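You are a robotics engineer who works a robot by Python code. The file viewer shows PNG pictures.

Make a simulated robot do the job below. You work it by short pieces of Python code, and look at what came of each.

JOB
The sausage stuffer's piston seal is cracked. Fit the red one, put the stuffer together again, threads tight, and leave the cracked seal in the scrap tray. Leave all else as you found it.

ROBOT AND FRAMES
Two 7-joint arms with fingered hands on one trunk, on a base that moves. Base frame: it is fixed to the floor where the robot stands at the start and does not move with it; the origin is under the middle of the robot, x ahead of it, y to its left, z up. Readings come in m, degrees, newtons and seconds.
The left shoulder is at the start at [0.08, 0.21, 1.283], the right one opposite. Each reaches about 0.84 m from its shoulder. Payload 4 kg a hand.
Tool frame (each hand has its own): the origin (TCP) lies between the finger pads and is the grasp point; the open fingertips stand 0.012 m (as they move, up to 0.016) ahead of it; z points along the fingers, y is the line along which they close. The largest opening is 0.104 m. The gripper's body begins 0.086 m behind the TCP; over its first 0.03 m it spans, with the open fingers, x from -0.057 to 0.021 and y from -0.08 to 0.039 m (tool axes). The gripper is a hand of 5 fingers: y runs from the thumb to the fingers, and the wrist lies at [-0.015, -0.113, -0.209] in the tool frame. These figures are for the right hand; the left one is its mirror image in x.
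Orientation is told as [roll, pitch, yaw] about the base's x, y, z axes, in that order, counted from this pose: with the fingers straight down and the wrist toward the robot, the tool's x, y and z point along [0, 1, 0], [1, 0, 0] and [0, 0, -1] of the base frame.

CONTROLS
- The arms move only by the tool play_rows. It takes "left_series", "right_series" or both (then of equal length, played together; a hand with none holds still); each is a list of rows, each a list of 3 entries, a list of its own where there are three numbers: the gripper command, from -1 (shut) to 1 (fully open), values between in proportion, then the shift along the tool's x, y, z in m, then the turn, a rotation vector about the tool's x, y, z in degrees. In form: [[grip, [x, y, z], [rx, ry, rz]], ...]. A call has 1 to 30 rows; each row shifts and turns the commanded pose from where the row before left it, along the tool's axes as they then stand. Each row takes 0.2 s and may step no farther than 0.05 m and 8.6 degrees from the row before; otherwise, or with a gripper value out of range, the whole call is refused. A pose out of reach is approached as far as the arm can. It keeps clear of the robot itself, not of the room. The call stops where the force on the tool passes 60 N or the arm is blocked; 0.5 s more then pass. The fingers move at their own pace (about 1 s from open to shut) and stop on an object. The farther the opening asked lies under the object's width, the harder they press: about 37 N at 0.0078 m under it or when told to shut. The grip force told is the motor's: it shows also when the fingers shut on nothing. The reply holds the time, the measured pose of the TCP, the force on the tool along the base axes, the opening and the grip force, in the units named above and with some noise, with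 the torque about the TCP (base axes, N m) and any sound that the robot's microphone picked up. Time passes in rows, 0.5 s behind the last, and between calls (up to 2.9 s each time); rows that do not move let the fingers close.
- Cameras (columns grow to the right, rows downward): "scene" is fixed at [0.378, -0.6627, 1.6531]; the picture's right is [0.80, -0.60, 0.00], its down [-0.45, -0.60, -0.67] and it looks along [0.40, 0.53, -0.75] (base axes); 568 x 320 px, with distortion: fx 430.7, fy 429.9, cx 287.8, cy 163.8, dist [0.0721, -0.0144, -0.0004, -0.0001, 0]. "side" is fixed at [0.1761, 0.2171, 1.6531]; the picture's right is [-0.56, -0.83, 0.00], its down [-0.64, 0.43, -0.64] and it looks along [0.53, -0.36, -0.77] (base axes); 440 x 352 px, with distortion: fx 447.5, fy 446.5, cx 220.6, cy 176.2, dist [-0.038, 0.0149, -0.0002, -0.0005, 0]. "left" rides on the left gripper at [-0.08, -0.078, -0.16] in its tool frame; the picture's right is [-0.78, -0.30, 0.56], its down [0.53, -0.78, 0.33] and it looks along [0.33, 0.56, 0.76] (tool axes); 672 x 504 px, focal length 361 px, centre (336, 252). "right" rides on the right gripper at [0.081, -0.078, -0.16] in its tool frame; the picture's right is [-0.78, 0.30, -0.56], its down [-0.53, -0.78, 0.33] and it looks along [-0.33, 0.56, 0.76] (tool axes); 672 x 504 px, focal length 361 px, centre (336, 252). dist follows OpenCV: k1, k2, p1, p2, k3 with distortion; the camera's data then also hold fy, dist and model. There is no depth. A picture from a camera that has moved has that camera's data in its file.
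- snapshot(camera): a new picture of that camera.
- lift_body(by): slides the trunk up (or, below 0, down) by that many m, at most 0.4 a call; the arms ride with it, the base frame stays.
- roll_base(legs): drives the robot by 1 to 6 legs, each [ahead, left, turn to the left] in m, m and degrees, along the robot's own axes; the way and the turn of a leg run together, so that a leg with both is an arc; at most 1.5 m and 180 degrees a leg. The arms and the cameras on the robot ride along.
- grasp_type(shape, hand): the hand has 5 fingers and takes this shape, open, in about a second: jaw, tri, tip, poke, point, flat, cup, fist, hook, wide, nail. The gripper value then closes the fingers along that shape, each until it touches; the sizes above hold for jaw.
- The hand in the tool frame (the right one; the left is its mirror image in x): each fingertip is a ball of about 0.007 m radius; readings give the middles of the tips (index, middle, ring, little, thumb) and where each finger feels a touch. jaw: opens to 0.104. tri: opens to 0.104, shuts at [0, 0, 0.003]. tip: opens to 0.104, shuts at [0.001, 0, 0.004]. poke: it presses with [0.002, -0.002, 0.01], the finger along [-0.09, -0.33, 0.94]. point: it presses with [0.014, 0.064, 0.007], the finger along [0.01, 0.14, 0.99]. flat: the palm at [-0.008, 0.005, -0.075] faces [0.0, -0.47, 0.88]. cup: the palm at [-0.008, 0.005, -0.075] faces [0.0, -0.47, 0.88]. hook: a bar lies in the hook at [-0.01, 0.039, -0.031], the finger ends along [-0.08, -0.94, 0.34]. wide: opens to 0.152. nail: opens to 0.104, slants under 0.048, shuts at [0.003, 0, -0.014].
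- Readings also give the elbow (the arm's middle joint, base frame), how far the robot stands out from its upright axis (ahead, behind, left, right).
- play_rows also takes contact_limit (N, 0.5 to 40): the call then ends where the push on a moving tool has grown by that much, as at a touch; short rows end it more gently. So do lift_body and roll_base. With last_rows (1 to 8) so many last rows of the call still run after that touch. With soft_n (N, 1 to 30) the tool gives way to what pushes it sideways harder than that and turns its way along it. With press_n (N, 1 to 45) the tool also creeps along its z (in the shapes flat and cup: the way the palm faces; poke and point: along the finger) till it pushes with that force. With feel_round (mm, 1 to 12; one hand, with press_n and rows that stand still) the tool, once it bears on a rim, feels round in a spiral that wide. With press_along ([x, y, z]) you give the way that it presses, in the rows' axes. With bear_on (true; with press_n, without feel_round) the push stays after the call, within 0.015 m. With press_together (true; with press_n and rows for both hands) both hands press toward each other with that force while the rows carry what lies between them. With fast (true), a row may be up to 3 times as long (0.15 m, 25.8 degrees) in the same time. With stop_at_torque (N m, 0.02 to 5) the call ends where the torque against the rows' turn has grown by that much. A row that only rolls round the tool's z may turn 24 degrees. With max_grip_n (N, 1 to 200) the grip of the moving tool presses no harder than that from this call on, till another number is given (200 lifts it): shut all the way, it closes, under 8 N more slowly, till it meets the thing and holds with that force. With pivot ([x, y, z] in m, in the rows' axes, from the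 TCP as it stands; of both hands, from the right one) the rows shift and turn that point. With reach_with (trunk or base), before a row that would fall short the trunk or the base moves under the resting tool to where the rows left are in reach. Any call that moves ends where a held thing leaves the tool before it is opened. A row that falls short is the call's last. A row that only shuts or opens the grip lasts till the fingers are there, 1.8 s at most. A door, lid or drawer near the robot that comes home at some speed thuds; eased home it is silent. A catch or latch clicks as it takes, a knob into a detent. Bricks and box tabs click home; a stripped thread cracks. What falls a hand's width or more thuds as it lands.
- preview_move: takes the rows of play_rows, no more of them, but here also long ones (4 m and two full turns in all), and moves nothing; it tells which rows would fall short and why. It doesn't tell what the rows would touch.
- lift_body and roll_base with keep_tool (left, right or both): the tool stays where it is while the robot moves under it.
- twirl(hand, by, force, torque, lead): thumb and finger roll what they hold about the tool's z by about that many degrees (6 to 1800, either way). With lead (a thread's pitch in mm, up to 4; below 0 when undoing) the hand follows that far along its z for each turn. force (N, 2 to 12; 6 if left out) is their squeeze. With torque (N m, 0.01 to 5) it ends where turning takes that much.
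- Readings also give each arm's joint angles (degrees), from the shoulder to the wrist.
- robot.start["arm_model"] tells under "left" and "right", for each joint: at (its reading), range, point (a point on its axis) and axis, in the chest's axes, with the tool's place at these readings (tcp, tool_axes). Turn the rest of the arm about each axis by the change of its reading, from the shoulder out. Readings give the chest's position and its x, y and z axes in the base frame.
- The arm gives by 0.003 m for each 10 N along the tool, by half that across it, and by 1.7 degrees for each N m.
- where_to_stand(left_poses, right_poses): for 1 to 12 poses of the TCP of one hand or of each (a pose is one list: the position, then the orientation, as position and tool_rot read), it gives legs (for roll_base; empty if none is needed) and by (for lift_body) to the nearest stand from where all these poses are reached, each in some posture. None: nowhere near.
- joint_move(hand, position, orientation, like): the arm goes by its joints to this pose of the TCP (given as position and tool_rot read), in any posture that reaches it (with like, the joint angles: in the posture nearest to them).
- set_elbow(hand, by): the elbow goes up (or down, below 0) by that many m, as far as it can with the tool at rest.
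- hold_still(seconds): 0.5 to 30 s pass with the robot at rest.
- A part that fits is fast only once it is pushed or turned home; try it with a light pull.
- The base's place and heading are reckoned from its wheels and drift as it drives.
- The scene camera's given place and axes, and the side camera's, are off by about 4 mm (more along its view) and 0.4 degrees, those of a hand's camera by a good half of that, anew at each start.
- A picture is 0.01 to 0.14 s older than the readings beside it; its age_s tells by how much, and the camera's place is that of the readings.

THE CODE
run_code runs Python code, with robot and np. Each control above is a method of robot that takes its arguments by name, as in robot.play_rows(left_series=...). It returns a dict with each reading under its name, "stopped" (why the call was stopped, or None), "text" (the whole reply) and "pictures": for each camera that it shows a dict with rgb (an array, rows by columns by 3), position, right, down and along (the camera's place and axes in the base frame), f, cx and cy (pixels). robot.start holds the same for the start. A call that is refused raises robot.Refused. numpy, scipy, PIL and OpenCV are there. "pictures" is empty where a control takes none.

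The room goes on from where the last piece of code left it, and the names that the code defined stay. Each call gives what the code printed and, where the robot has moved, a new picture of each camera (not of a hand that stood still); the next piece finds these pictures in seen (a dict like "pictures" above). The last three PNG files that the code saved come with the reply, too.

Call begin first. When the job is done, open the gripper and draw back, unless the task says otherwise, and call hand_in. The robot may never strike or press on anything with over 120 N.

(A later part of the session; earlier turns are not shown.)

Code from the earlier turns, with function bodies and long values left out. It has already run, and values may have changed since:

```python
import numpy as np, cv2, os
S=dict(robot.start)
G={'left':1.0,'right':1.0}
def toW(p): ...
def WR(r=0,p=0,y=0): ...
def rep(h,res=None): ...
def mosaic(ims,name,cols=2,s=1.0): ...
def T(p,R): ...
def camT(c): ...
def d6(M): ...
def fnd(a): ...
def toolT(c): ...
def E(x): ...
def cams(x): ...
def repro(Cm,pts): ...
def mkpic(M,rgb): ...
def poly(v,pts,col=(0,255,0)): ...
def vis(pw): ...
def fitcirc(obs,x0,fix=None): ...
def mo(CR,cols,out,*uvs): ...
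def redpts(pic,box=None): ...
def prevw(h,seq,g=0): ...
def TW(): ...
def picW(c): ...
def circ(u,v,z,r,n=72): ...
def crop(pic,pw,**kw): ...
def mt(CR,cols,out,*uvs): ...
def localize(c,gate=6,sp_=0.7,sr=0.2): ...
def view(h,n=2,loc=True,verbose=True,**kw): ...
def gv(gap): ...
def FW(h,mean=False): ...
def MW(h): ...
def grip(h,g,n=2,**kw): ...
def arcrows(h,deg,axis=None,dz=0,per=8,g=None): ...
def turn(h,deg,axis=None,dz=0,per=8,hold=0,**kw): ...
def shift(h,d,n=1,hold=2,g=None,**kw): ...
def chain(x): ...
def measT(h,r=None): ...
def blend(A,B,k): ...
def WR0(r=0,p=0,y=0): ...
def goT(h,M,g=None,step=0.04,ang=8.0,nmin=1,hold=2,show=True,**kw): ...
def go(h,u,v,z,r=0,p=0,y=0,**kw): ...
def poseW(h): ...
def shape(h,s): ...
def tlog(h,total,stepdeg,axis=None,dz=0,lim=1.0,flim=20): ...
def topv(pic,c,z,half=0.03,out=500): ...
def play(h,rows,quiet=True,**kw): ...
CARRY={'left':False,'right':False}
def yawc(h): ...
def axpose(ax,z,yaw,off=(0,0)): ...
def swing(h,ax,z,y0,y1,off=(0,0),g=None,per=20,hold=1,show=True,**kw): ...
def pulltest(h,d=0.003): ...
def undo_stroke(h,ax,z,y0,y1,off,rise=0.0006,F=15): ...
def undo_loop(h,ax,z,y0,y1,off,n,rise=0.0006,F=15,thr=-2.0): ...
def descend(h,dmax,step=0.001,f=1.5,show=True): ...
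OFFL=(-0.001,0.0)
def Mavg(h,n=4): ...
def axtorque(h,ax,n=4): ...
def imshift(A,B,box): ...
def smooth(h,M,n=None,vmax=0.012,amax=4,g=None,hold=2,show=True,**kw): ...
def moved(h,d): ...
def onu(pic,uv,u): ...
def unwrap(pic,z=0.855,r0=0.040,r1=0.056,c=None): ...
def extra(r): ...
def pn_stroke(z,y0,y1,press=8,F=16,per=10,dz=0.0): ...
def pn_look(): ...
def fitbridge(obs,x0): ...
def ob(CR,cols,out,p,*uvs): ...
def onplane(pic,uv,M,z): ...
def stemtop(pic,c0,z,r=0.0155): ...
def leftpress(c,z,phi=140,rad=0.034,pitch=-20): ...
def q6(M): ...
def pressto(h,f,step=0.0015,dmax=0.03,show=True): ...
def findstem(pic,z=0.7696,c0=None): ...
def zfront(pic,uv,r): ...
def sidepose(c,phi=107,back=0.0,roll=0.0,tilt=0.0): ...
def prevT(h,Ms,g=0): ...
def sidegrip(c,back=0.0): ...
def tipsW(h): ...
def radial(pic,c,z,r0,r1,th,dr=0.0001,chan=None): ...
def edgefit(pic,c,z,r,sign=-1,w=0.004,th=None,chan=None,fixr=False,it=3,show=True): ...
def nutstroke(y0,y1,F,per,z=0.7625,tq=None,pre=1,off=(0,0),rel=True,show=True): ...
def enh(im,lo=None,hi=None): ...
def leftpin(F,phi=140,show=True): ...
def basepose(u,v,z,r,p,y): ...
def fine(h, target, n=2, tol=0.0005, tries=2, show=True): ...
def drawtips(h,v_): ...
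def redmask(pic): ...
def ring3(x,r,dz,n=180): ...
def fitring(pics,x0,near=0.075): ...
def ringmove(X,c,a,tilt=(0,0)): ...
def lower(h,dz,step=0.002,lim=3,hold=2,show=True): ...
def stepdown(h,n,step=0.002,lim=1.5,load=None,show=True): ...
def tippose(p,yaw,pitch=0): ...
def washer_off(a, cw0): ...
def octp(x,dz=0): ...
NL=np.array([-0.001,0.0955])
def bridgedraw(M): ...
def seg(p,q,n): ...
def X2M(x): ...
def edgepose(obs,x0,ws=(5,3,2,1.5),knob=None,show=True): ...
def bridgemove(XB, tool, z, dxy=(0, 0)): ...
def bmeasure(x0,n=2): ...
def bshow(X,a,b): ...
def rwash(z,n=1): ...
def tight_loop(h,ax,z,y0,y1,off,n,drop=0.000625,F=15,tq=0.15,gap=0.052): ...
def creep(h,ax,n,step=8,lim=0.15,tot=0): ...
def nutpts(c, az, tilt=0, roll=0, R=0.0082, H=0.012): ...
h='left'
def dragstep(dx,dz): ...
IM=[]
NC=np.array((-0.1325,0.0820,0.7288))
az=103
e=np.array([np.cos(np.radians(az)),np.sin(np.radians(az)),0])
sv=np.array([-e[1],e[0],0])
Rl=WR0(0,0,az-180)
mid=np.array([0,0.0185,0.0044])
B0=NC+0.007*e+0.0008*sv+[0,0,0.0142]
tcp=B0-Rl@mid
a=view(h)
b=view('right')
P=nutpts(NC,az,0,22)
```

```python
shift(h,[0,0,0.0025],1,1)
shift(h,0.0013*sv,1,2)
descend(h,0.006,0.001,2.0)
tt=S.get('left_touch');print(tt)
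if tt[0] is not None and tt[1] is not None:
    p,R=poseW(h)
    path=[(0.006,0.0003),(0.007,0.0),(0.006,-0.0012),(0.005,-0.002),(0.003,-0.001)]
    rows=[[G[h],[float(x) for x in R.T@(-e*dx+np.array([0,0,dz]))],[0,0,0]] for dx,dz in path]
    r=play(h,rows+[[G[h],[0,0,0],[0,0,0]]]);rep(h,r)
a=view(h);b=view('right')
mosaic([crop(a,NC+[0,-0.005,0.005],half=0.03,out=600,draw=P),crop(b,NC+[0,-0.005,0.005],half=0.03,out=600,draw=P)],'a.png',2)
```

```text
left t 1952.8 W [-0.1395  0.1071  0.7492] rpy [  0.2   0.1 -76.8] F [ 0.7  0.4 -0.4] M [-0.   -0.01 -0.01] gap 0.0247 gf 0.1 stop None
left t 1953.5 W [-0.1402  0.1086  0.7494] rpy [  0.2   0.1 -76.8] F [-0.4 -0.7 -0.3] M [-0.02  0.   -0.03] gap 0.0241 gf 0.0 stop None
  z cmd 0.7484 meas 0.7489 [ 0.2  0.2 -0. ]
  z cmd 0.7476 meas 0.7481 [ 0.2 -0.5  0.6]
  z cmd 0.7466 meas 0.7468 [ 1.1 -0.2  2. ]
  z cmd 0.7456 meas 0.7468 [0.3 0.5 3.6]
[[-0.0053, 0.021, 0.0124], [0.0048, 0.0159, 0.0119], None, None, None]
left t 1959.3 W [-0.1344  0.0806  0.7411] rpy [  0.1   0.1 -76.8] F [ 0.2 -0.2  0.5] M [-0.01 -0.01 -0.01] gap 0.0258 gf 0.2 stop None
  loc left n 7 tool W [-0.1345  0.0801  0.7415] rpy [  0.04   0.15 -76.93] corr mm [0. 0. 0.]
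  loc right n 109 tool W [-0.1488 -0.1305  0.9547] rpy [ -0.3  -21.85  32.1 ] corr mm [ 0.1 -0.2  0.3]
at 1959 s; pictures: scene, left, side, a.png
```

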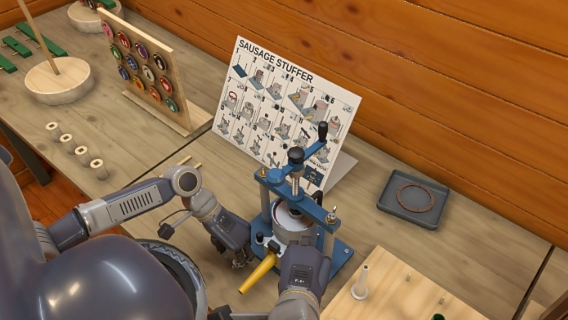

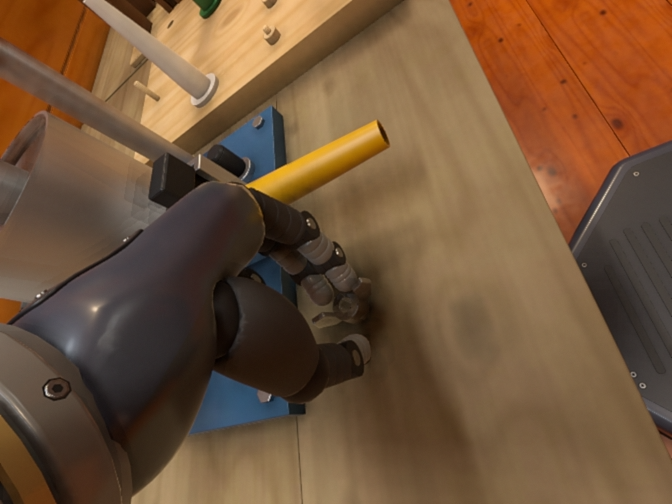

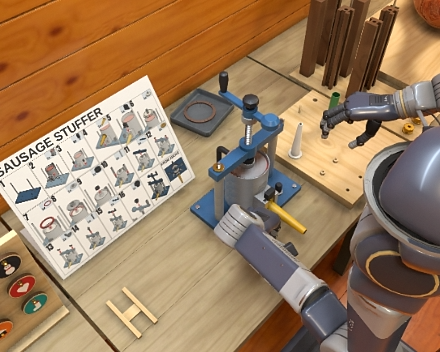

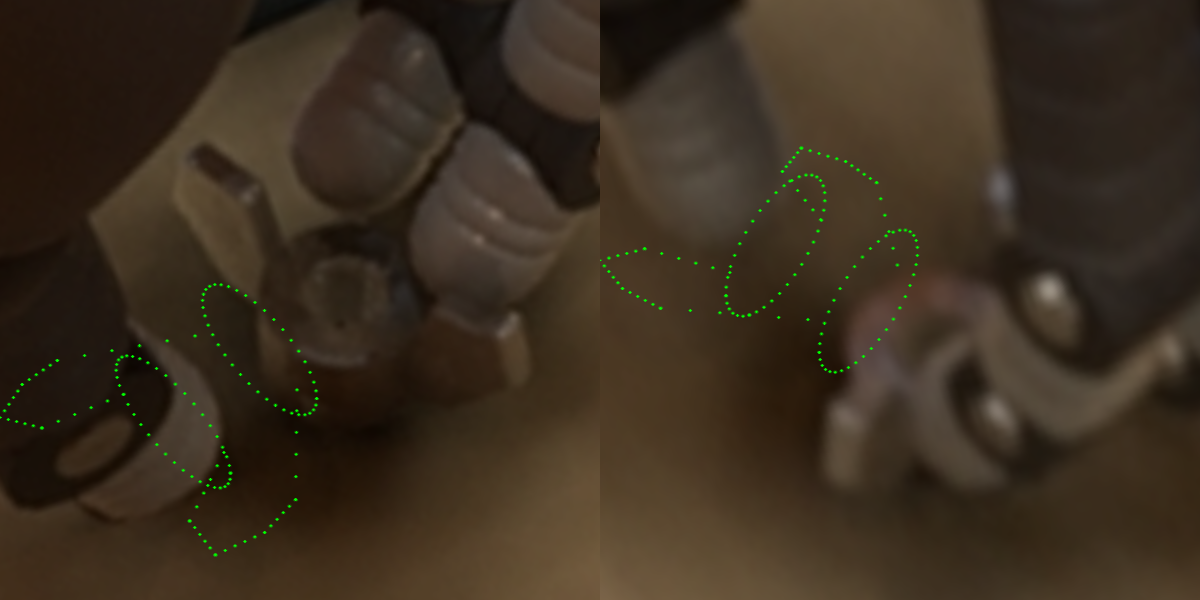

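```python
shift(h,-0.004*e+[0,0,0.003],1,0)
shift(h,[0,0,0.02],2,1)
play(h,[[gv(0.045),[0,0,0],[0,0,0]]]*2)
go(h,-0.13,0.075,0.762,0,0,-75)
a=view(h,n=3);b=view('right',n=3);LA=a;LB=b
c0=(-0.1305,0.072)
mosaic([topv(a,c0,0.7325,half=0.03,out=600),topv(a,c0,0.7415,half=0.03,out=600),crop(b,(*c0,0.73),half=0.03,out=600,draw=[circ(*c0,0.7325,0.0085)])],'a.png',3)
```

```text
left t 1960.0 W [-0.1341  0.0758  0.7443] rpy [  0.2   0.1 -76.8] F [-0.1 -0.2  0. ] M [ 0.   -0.03  0.02] gap 0.0258 gf 0.2 stop None
left t 1960.9 W [-0.133   0.0764  0.7647] rpy [  0.2   0.1 -76.8] F [ 0.6  0.3 -0.1] M [-0.03  0.01  0.03] gap 0.0258 gf 0.1 stop None
left t 1962.6 W [-0.1287  0.0754  0.7627] rpy [ -0.5  -0.1 -75.4] F [ 0.1 -0.4  0.2] M [ 0.01 -0.    0.01] gap 0.0441 gf 0.1 stop None
  loc left n 3 tool W [-0.1288  0.075   0.7627] rpy [ -0.5    0.02 -75.27] corr mm [ 0.1  0.2 -0.1]
  loc right n 106 tool W [-0.1488 -0.1304  0.9545] rpy [ -0.3  -21.87  32.09] corr mm [ 0.1 -0.1  0.2]
at 1963 s; pictures: scene, left, side, a.png
```

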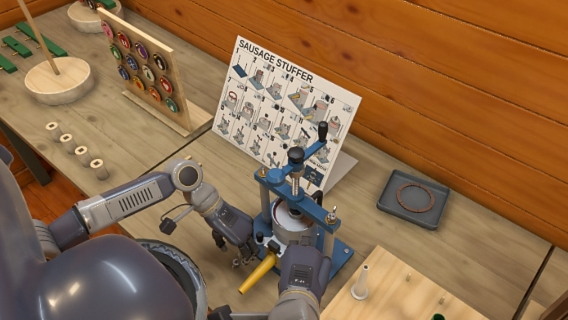

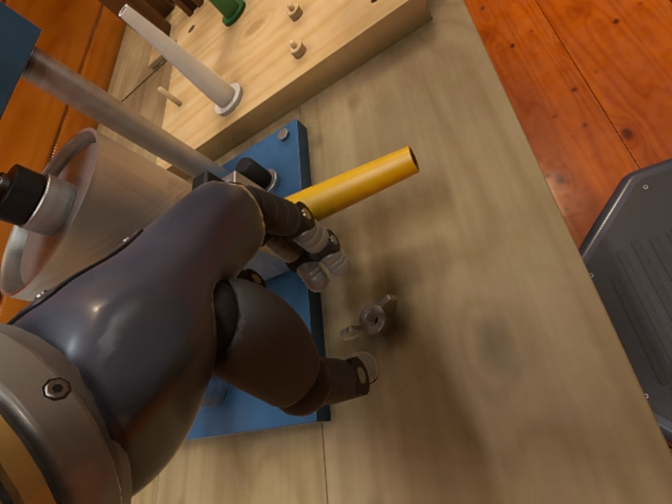

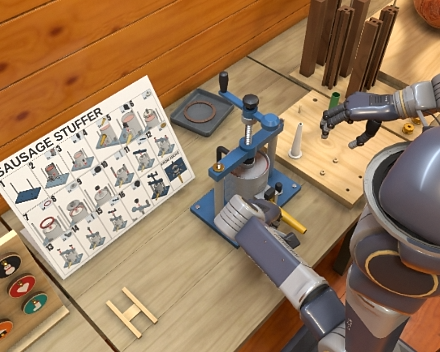

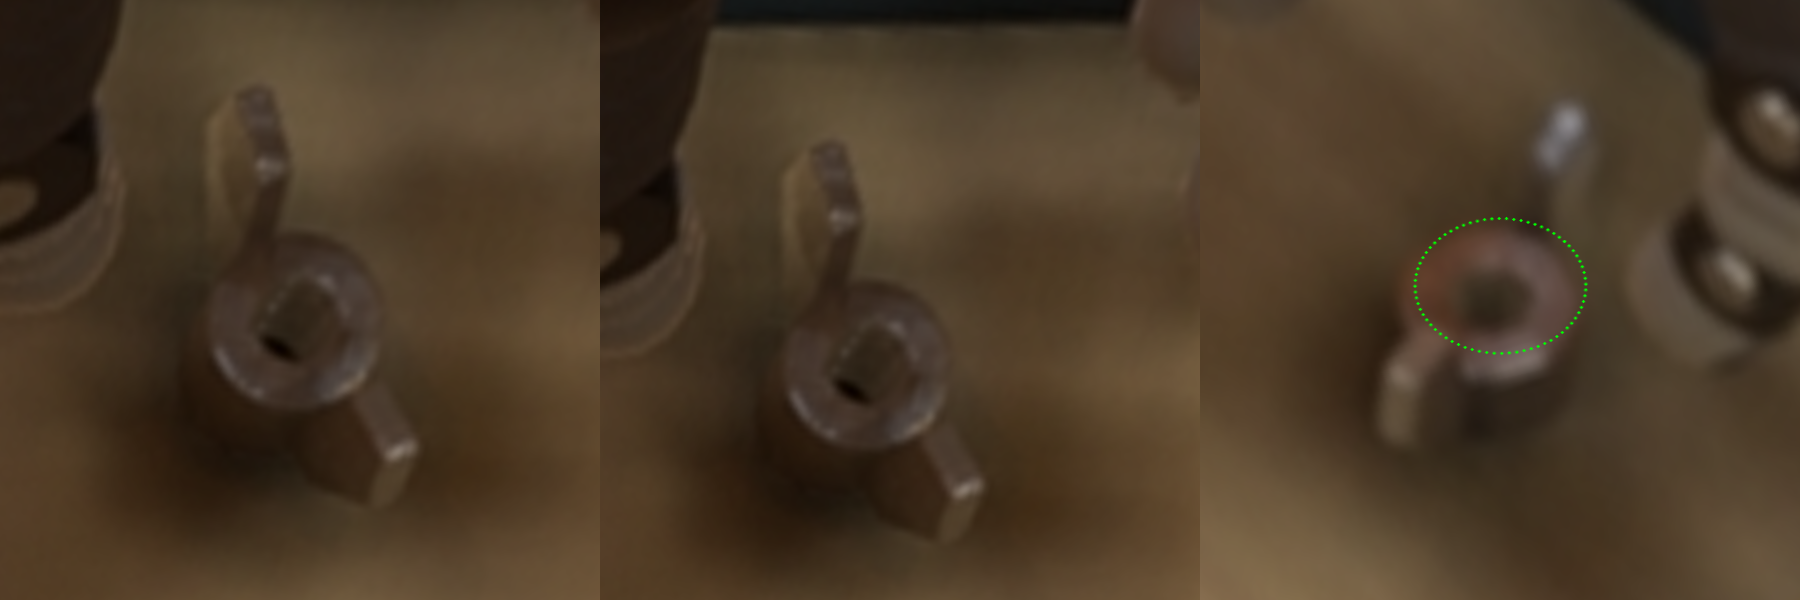

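```python
N1=(-0.1325,0.0725)
M=axpose(N1,0.745,-68,OFFL);goT(h,M,step=0.01)
a=fine(h,M[:3,3],tries=1)
shift(h,[0,0,-0.009],3,3)
descend(h,0.003,0.001,0.8)
a=view(h)
print(tipsW(h))
mosaic([topv(a,N1,0.7325,half=0.035,out=600),crop(a,(*N1,0.73),half=0.035,out=600,draw=[circ(*N1,0.7325,0.0085)])],'a.png',2)
```

```text
left t 1963.7 W [-0.1311  0.0728  0.7451] rpy [ -0.1  -0.1 -68.2] F [ 0.2 -0.5  0.6] M [ 0.03 -0.03 -0.02] gap 0.0441 gf 0.1 stop None
  fine err mm [0.1 0.7 0. ] rpy [ -0.12  -0.2  -68.26]
  fine err mm [ 0.2 -0.8 -0.2] rpy [ -0.11  -0.22 -68.17]
left t 1965.5 W [-0.1294  0.0734  0.7359] rpy [ -0.1  -0.1 -68.2] F [0.6 0.2 0.6] M [ 0.02 -0.01  0.  ] gap 0.0441 gf 0.1 stop None
  z cmd 0.7349 meas 0.7345 [ 0.1 -0.4 -0.1]
  z cmd 0.7339 meas 0.7340 [ 0.2 -0.   0.1]
  z cmd 0.7329 meas 0.7327 [ 0.  -0.1 -0.2]
  loc left n 2 tool W [-0.1313  0.072   0.7332] rpy [ -0.01  -0.13 -68.24] corr mm [ 0.2  0.2 -0.2]
[[-0.1285  0.0426  0.7286]
 [-0.1125  0.0487  0.7285]
 [-0.1108  0.0888  0.7878]
 [-0.1017  0.0942  0.7942]
 [-0.1429  0.1001  0.7295]]
at 1968 s; pictures: scene, left, side, a.png
```

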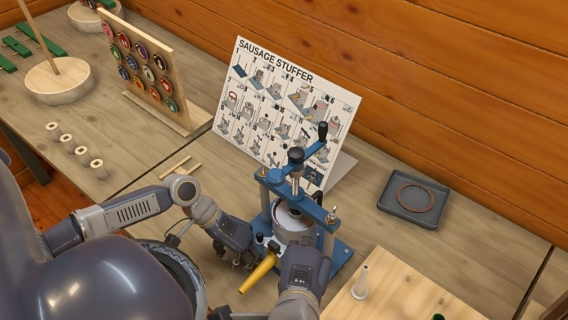

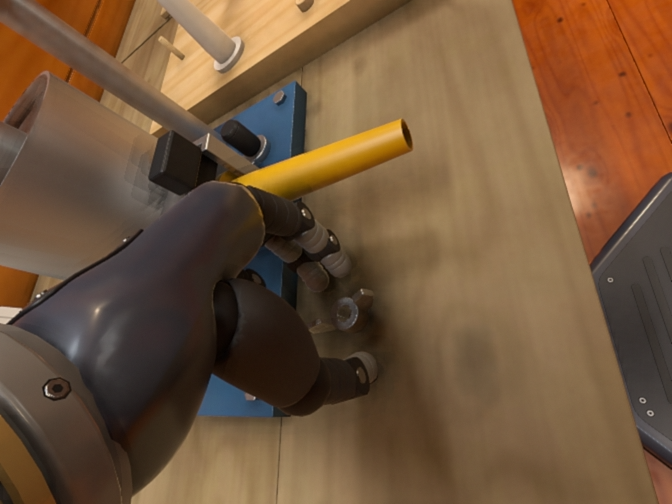

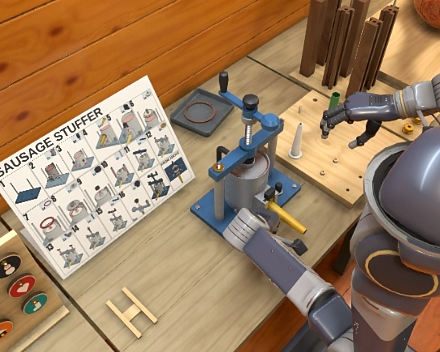

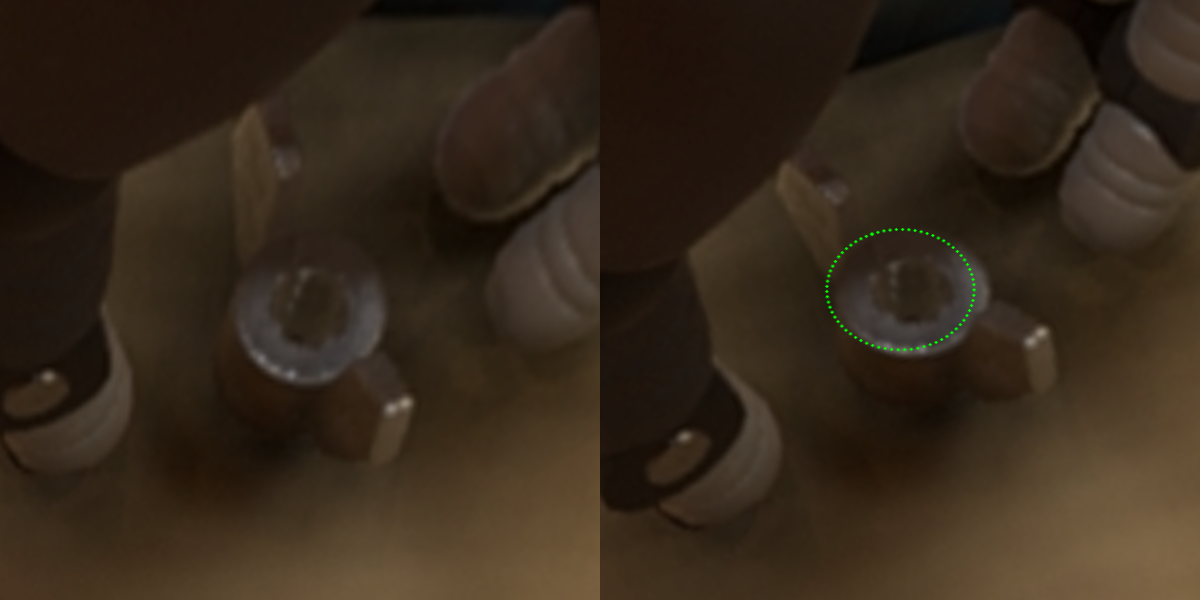

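```python
play(h,[[G[h],[-0.0014,0,0.0003],[0,0,0]]]+[[G[h],[0,0,0],[0,0,0]]]*2)
play(h,[[gv(0.025),[0,0,0],[0,0,0]]]*2)
grip(h,-1,4,max_grip_n=12)
a0=view(h)
shift(h,[0,0,0.015],3,2)
a=view(h,n=3);b=view('right',n=3)
p=a['tool'][:3,3]
mosaic([enh(topv(a0,a0['tool'][:2,3],0.7325,half=0.025,out=500),0,130),enh(topv(a,p[:2],p[2]-0.0005,half=0.025,out=500),0,130),crop(b,p,half=0.03,out=500)],'a.png',3)
```

```text
left t 1972.4 W [-0.1327  0.0728  0.7333] rpy [ -0.1  -0.1 -68.2] F [-0.1  0.7  0.8] M [-0.02  0.04  0.  ] gap 0.0087 gf 11.8 stop None
  loc left n 6 tool W [-0.1323  0.072   0.733 ] rpy [  0.05  -0.12 -68.29] corr mm [0. 0. 0.]
left t 1973.5 W [-0.132   0.0718  0.7477] rpy [ -0.1  -0.1 -68.2] F [ 0.3  0.1 -0.7] M [-0.02 -0.02  0.03] gap 0.0087 gf 11.9 stop None
  loc left n 4 tool W [-0.1323  0.0719  0.748 ] rpy [ -0.09  -0.06 -68.14] corr mm [ 0.2  0.1 -0.1]
  loc right n 105 tool W [-0.1488 -0.1305  0.9545] rpy [ -0.29 -21.88  32.1 ] corr mm [ 0.2 -0.2  0.1]
at 1974 s; pictures: scene, left, side, a.png
```

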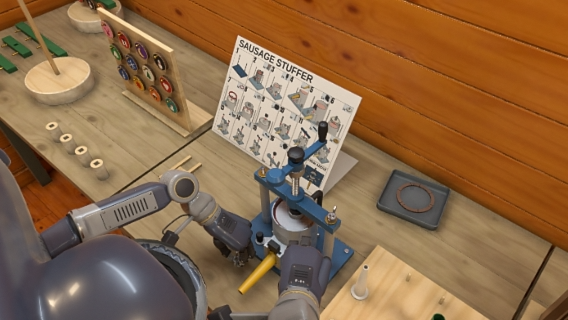

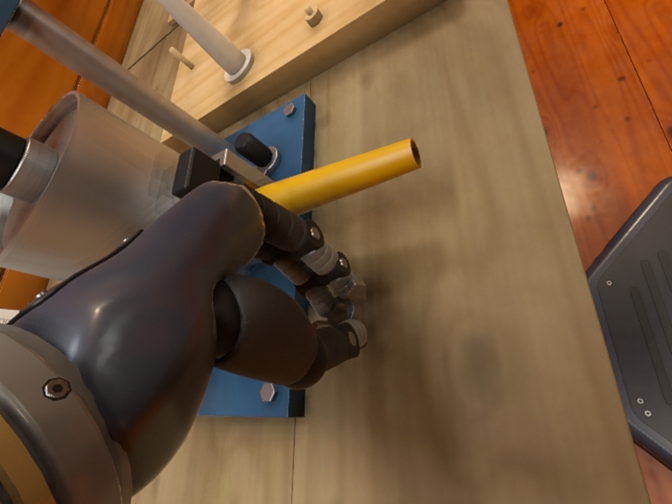

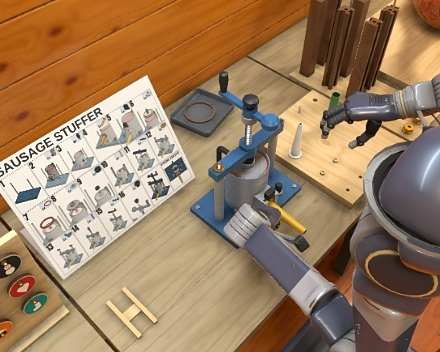

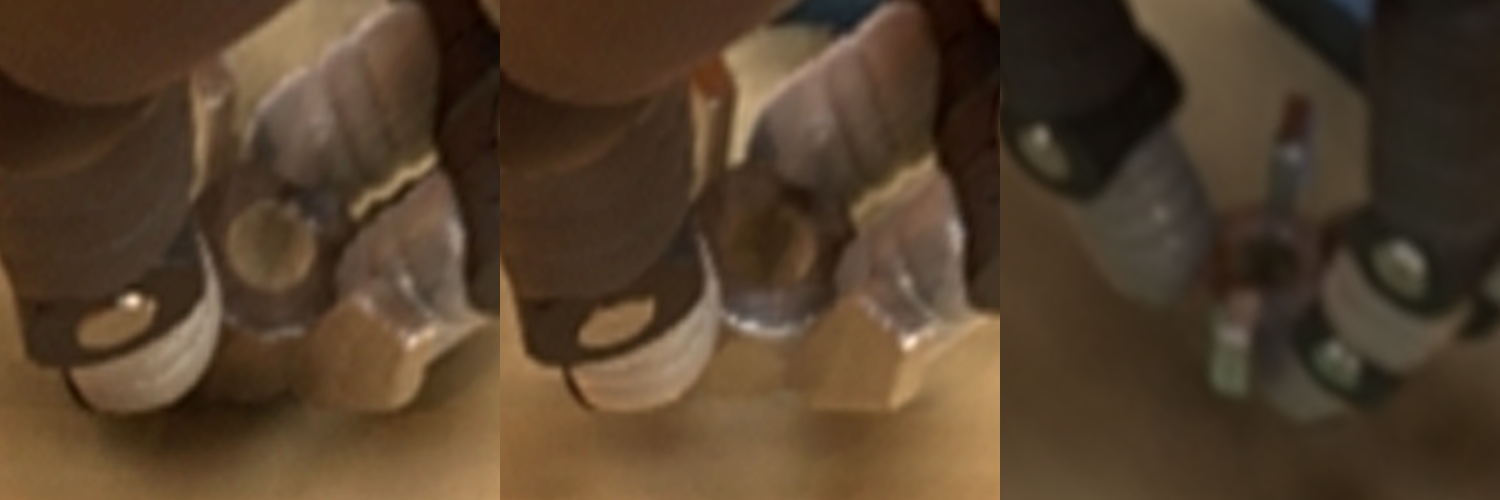

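```python
OFN=(-0.0003,0.002)
print(S['left_elbow'],S['left_joint angles'])
prevw('left',[(-0.14,0.10,0.85,0,0,-68),(-0.12,0.14,0.975,0,0,-50),(-0.06,0.13,0.975,0,0,-20),(NL[0],NL[1],0.965,0,0,0),(NL[0],NL[1],0.945,0,0,0),(NL[0],NL[1],0.945,0,0,-60),(NL[0],NL[1],0.945,0,0,-120),(NL[0],NL[1],0.945,0,0,-180)],g=-1)
```

```text
[0.2267, -0.0758, 0.9822] [15.0, -3.8, -25.9, 84.8, 32.7, -63.6, -67.9]
[1, 2, 3, 4, 5, 6, 8, 10] every row is in reach
left fingertips at the last pose, as now bent (base frame): [[0.685, -0.116, 0.941], [0.69, -0.133, 0.941], [0.709, -0.146, 1.01], [0.712, -0.158, 1.015], [0.711, -0.119, 0.942]]
at 1974 s; pictures: scene, side
```

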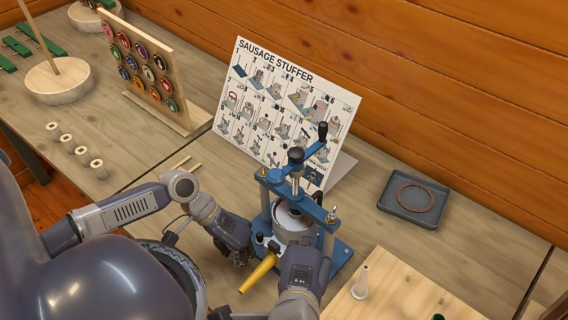

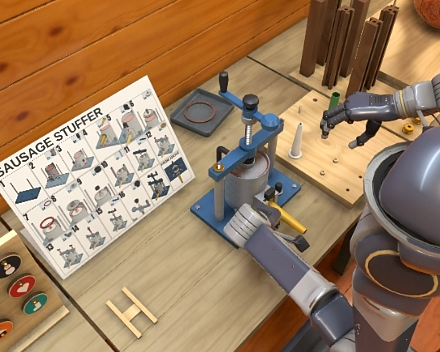

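```python
CARRY['left']=True
go(h,-0.14,0.10,0.85,0,0,-68,step=0.03,hold=0,show=False)
go(h,-0.12,0.14,0.975,0,0,-50,step=0.03,hold=0,show=False)
go(h,-0.06,0.13,0.975,0,0,-20,step=0.03,hold=0,show=False)
M=axpose(NL,0.965,0,OFN);goT(h,M,step=0.02)
print(S['left_elbow'],S['left_joint angles'])
a=view(h,n=3);b=view('right',n=3);p=a['tool'][:3,3];cn=p+a['tool'][:3,:3]@np.array([OFN[0],OFN[1],0])
mosaic([crop(a,(*NL,0.945),half=0.035,out=550,draw=[circ(*NL,0.939,0.003),circ(cn[0],cn[1],cn[2]-0.0005,0.0085)]),crop(b,(*NL,0.945),half=0.04,out=550,draw=[circ(*NL,0.939,0.003),circ(cn[0],cn[1],cn[2]-0.0125,0.0085)])],'a.png',2)
```

```text
left t 1979.8 W [-0.0024  0.0957  0.9652] rpy [0.1 0.  0. ] F [-0.5  1.3 -0.6] M [-0.04 -0.02  0.03] gap 0.0081 gf 11.2 stop None
[0.3605, -0.0321, 0.9965] [1.4, 23.1, -31.2, 102.7, -6.6, -90.3, 29.2]
  loc left n 161 tool W [-0.0027  0.0952  0.9644] rpy [ 0.09 -0.11 -0.06] corr mm [-0.1  0.2 -0.3]
  loc right n 66 tool W [-0.1491 -0.1304  0.9546] rpy [ -0.31 -21.89  32.1 ] corr mm [0.6 0.2 0.4]
at 1980 s; pictures: scene, left, side, a.png
```

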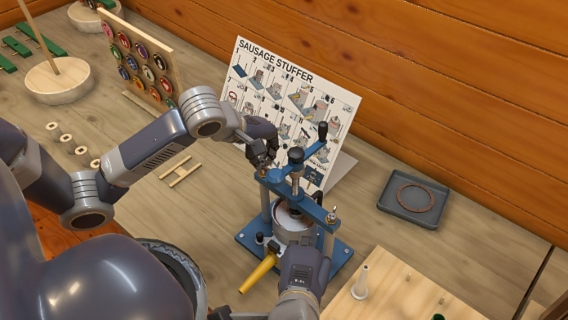

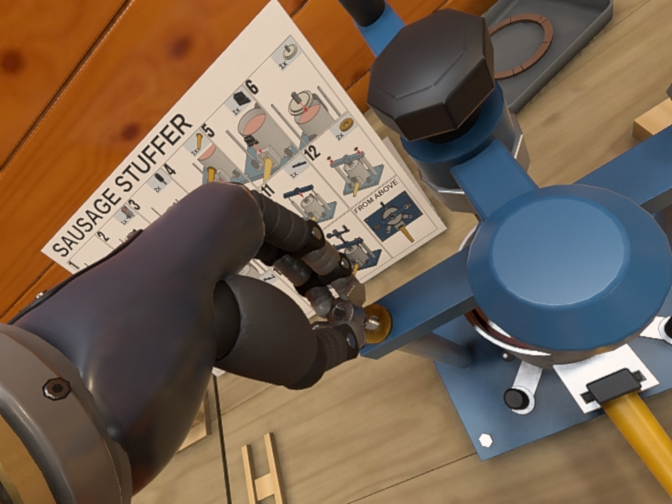

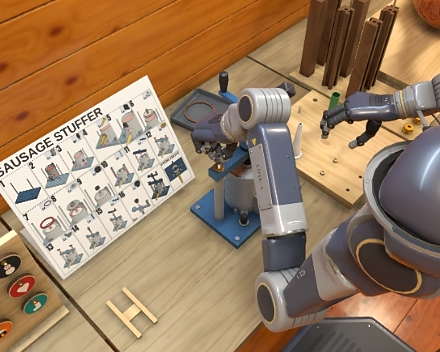

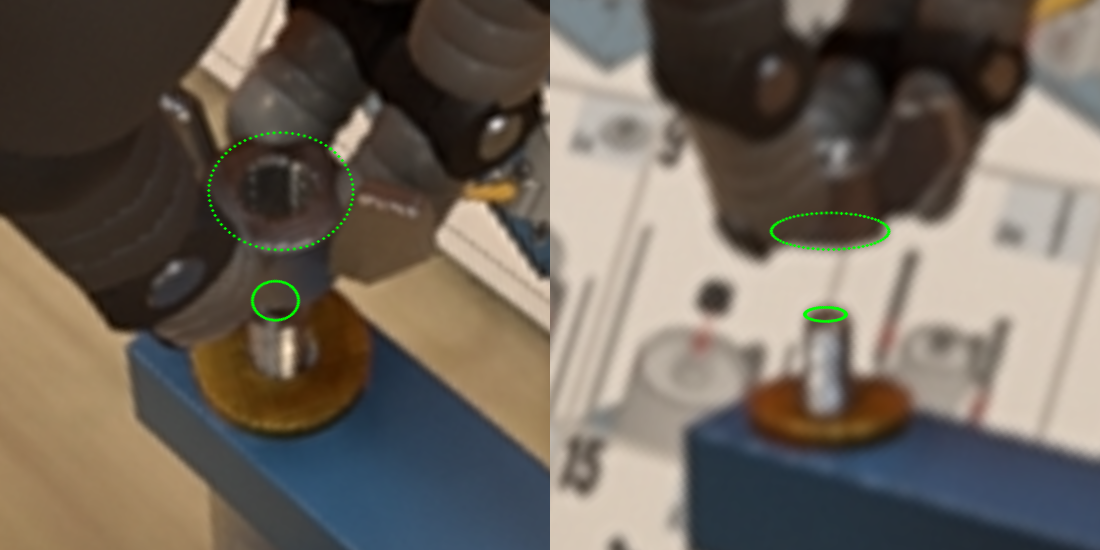

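```python
NL2=(-0.001,0.0952)
M=axpose(NL2,0.9535,0,OFN);goT(h,M,step=0.004)
a=fine(h,M[:3,3],tol=0.0005,tries=3)
b=view('right',n=3);p=a['tool'][:3,3];cn=p+a['tool'][:3,:3]@np.array([OFN[0],OFN[1],0]);print(cn)
IM=[crop(a,(*NL,0.945),half=0.03,out=450,draw=[circ(*NL2,0.939,0.003),circ(cn[0],cn[1],cn[2]-0.0005,0.0085)]),crop(b,(*NL,0.94),half=0.03,out=450,draw=[circ(*NL2,0.939,0.003),circ(cn[0],cn[1],cn[2]-0.0125,0.0085)])]
descend(h,0.014,0.001,1.8)
a=view(h,n=3);b=view('right',n=3);p=a['tool'][:3,3];cn=p+a['tool'][:3,:3]@np.array([OFN[0],OFN[1],0]);print(cn)
IM+=[crop(a,(*NL,0.945),half=0.03,out=450,draw=[circ(*NL2,0.939,0.003),circ(cn[0],cn[1],cn[2]-0.0005,0.0085)]),crop(b,(*NL,0.94),half=0.03,out=450,draw=[circ(*NL2,0.939,0.003),circ(cn[0],cn[1],cn[2]-0.0125,0.0085)])]
mosaic(IM,'a.png',2)
```

```text
left t 1981.3 W [-0.0035  0.0955  0.9525] rpy [0.1 0.  0. ] F [ 0.2  0.1 -0.6] M [ 0.01  0.02 -0.03] gap 0.0077 gf 12.5 stop None
  fine err mm [0.3 0.5 0.6] rpy [ 0.08 -0.19 -0.06]
  fine err mm [-0.9 -0.3  0. ] rpy [ 0.09 -0.12 -0.08]
  fine err mm [ 1.   0.2 -0.2] rpy [ 0.06 -0.18 -0.11]
  fine err mm [ 0.  -0.3  0.5] rpy [ 0.07 -0.14 -0.11]
  loc right n 60 tool W [-0.1491 -0.1305  0.9545] rpy [ -0.32 -21.91  32.1 ] corr mm [0.6 0.1 0.3]
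[-0.001   0.0955  0.953 ]
  z cmd 0.9528 meas 0.9530 [-0.2 -0.5 -0.3]
  z cmd 0.9519 meas 0.9521 [ 0.3  0.1 -0. ]
  z cmd 0.9507 meas 0.9501 [ 0.2 -0.1 -0.3]
  z cmd 0.9498 meas 0.9503 [ 0.5 -0.1 -0.2]
  z cmd 0.9488 meas 0.9486 [ 0.1 -0.1 -0.6]
  z cmd 0.9477 meas 0.9476 [-0.1  0.8 -0.4]
  z cmd 0.9468 meas 0.9471 [-0.1  0.2 -0.4]
  z cmd 0.9459 meas 0.9461 [ 0.1  0.2 -0.2]
  z cmd 0.9446 meas 0.9437 [ 0.2 -0.1 -0.5]
  z cmd 0.9433 meas 0.9424 [ 0.5 -0.8 -0.7]
  z cmd 0.9423 meas 0.9422 [ 1.  -1.3  0.7]
  z cmd 0.9413 meas 0.9420 [ 1.4 -2.   2.5]
  loc left n 168 tool W [-0.0026  0.0946  0.9424] rpy [ 0.09 -0.38 -0.11] corr mm [ 0.5  0.4 -0. ]
  loc right n 67 tool W [-0.1491 -0.1308  0.9543] rpy [ -0.31 -21.93  32.11] corr mm [0.6 0.1 0.2]
[-0.0006  0.0943  0.9424]
at 1994 s; pictures: scene, left, side, a.png
```

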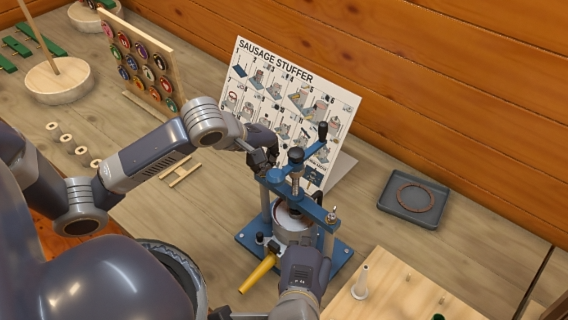

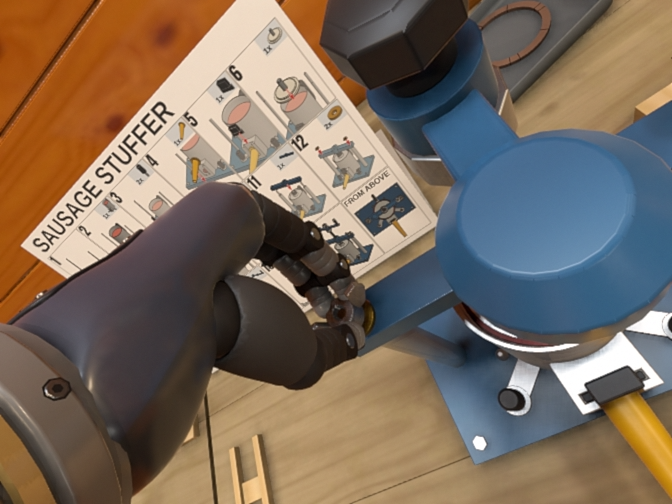

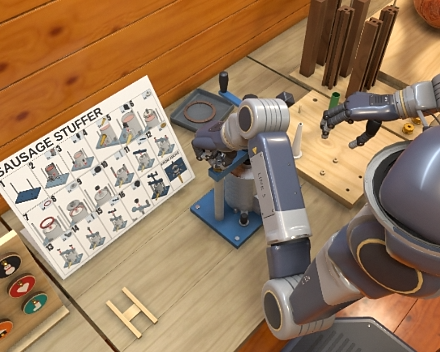

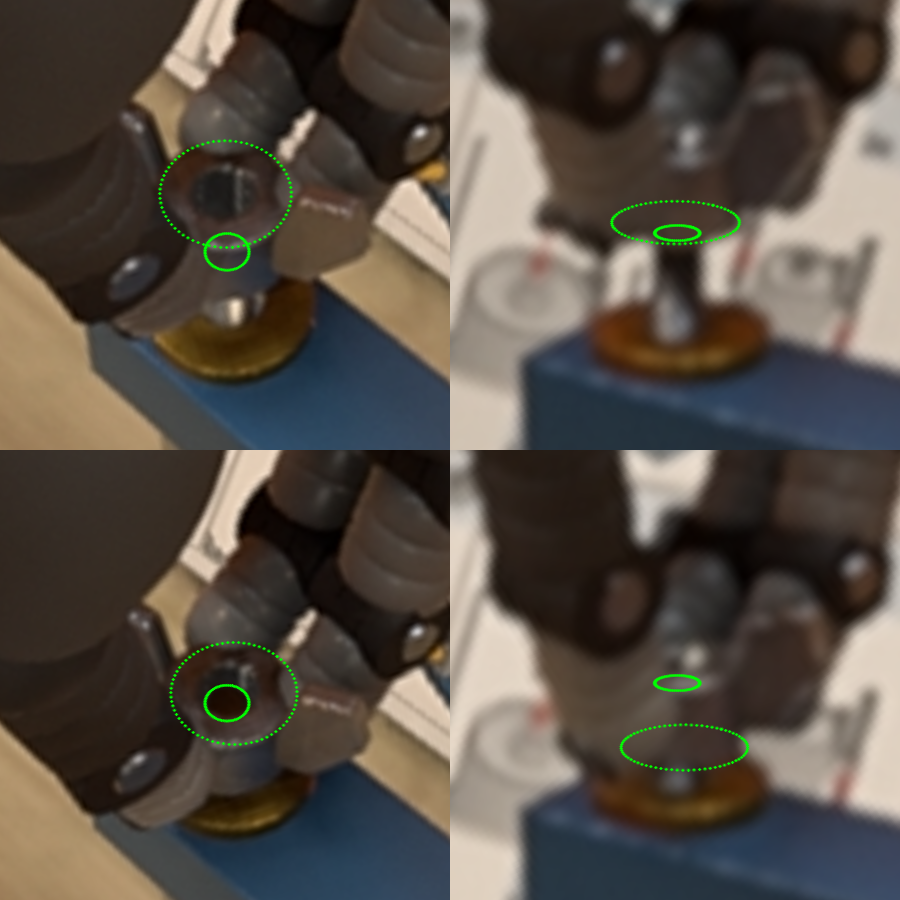

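```python
OFN=(0.0005,0.0017);CARRY['left']=False
z=0.9410
for y0,y1 in [(0,-60),(-60,-120),(-120,-180)]:
    z-=0.0002
    r=swing(h,NL2,z,y0,y1,OFN,per=10,hold=3)
    print('   Fmean',FW(h,True).round(1),'axT',axtorque(h,NL2)[0].round(3))
    if r['stopped'] or np.linalg.norm(FW(h,True))>9: break
f=pulltest(h,0.002)
if f>-2.5: f=pulltest(h,0.002)
a=view(h);b=view('right')
mosaic([crop(a,(*NL,0.94),half=0.03,out=450,draw=[circ(*NL2,0.9247,0.0088)]),crop(b,(*NL,0.94),half=0.03,out=450)],'a.png',2)
```

```text
left t 1995.9 W [-0.0014  0.096   0.9419] rpy [ -0.1  -0.1 -59.8] F [ 2.3 -0.7  3.3] M [-0.02 -0.05  0.03] gap 0.0087 gf 11.5 stop None
   Fmean [ 1.4 -2.1  3.4] axT 0.04
left t 1999.8 W [-0.001   0.0965  0.943 ] rpy [   0.3   -0.5 -120.1] F [0.4 0.  3.5] M [-0.02  0.    0.02] gap 0.0078 gf 12.2 stop None
   Fmean [-0.1 -0.1  3.7] axT 0.038
left t 2003.7 W [-0.0008  0.0957  0.9431] rpy [  0.1  -0.4 179.9] F [-3.7 -2.4  1.3] M [-0.02  0.02  0.04] gap 0.0084 gf 12.0 stop None
   Fmean [-2.6 -1.5  1.6] axT 0.038
  pull 0.002 Fmean [-0.8 -1.4 -1.1] z 0.9431 -> 0.9434 gap 0.0084 
  pull 0.002 Fmean [-2.3 -1.1 -5.8] z 0.9434 -> 0.9428 gap 0.0082 
  loc left n 6 tool W [0.0003 0.0954 0.9428] rpy [  -0.12   -0.32 -179.79] corr mm [0. 0. 0.]
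  loc right n 60 tool W [-0.1488 -0.1306  0.9547] rpy [ -0.3  -21.9   32.11] corr mm [0.7 0.1 0.6]
at 2008 s; pictures: scene, left, side, a.png
```

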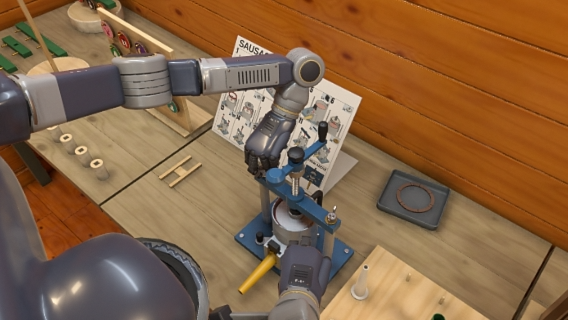

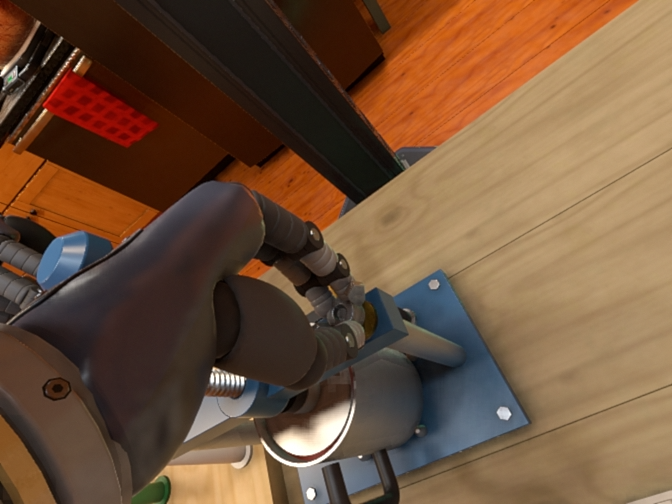

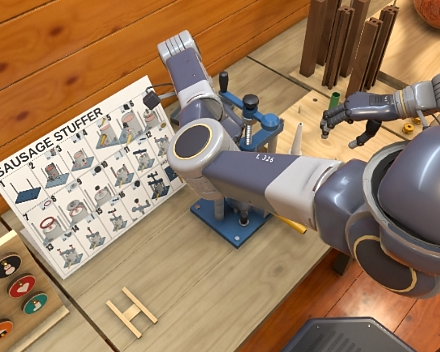

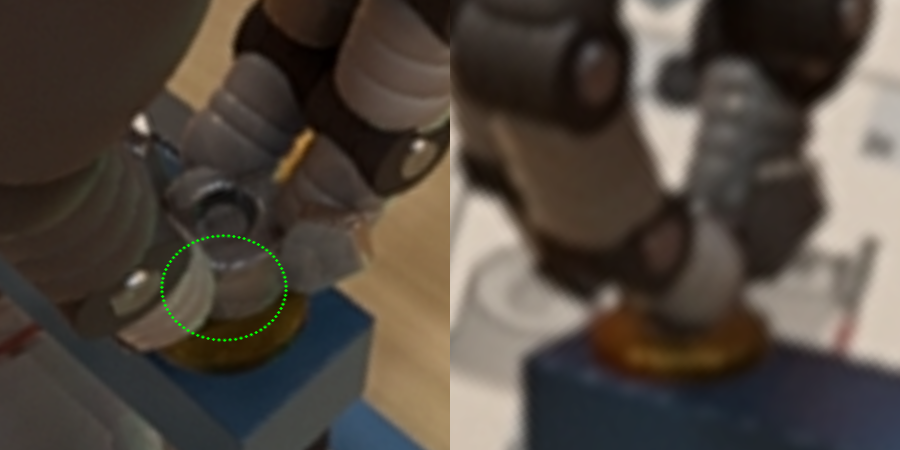

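```python
shift(h,[0,0,-0.0025],1,2)
OFL2=(-0.0003,0.0008)
zL,k,st=tight_loop(h,NL2,0.9418,0,-180,OFL2,3);print(zL,k,st)
```

```text
left t 2008.8 W [-0.001   0.0966  0.9417] rpy [   0.    -0.2 -179.7] F [-1.8 -0.4 -1.2] M [-0.04  0.05  0.03] gap 0.0081 gf 11.9 stop None
  gripped F [-0.2  1.4  0.6] gap 0.0065
stroke 0 z 0.9412 meas [-0.0001  0.0944  0.9401] yaw 179.8 F [-0.5 -4.   1. ] Mz 0.06  
  gripped F [0.9 1.1 0.8] gap 0.0084
stroke 1 z 0.9405 meas [-0.0002  0.0935  0.9407] yaw 179.9 F [-3.3 -1.5 -1. ] Mz 0.05  
  gripped F [-2.9 -0.1  0.5] gap 0.0105
stroke 2 z 0.9399 meas [0.0014 0.0946 0.9395] yaw 179.8 F [-2.  -1.   1.1] Mz 0.03  
0.939925 3 False
at 2043 s; pictures: scene, left, side, a.png
```

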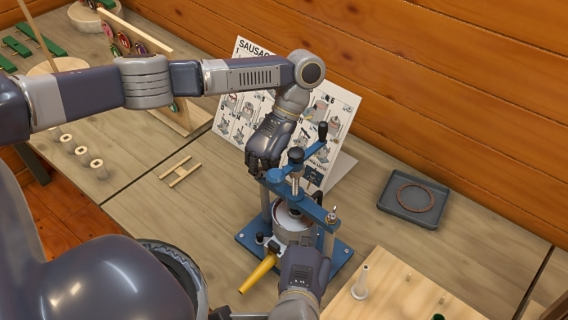

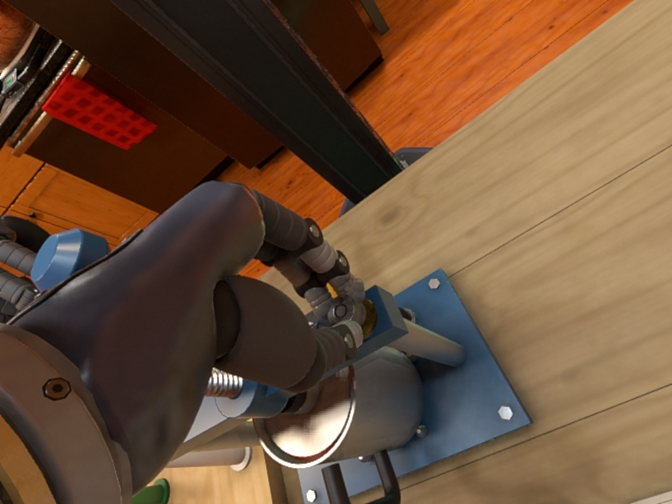

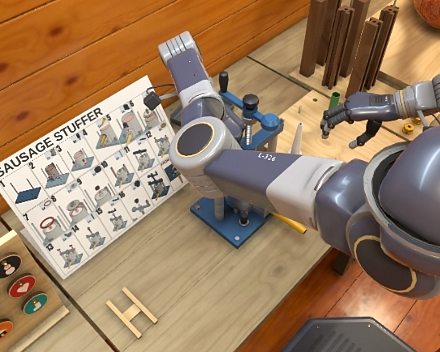

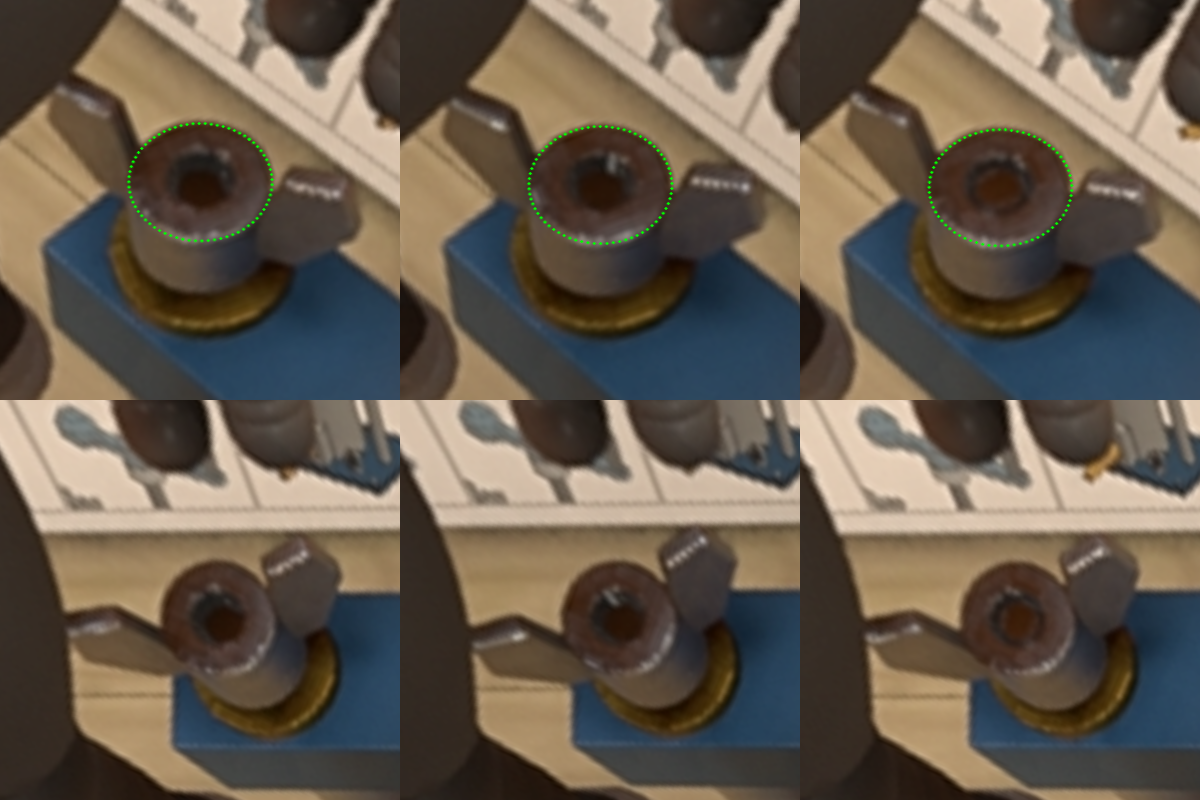

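```python
zL,k,st=tight_loop(h,NL2,zL,0,-180,OFL2,4);print(zL,k,st)
```

```text
gripped F [1.5 1.5 0.6] gap 0.0071
stroke 0 z 0.9393 meas [-0.0018  0.093   0.94  ] yaw 179.8 F [-6.  -0.9 -0.1] Mz 0.03  
  gripped F [-0.6  0.9  0.3] gap 0.0094
stroke 1 z 0.9387 meas [-0.0014  0.0942  0.9387] yaw 179.9 F [-4.9  0.5  1.1] Mz 0.02  
  gripped F [-2.3  1.4 -0.1] gap 0.0071
stroke 2 z 0.9381 meas [-0.0002  0.0931  0.9385] yaw 179.7 F [-4.7  0.8 -0.2] Mz 0.03  
  gripped F [-0.1  0.   0.7] gap 0.0094
stroke 3 z 0.9374 meas [-0.001   0.0949  0.938 ] yaw 179.9 F [-5.5  0.1  2.3] Mz 0.11  
0.9374250000000001 4 False
at 2087 s; pictures: scene, side, a.png
```

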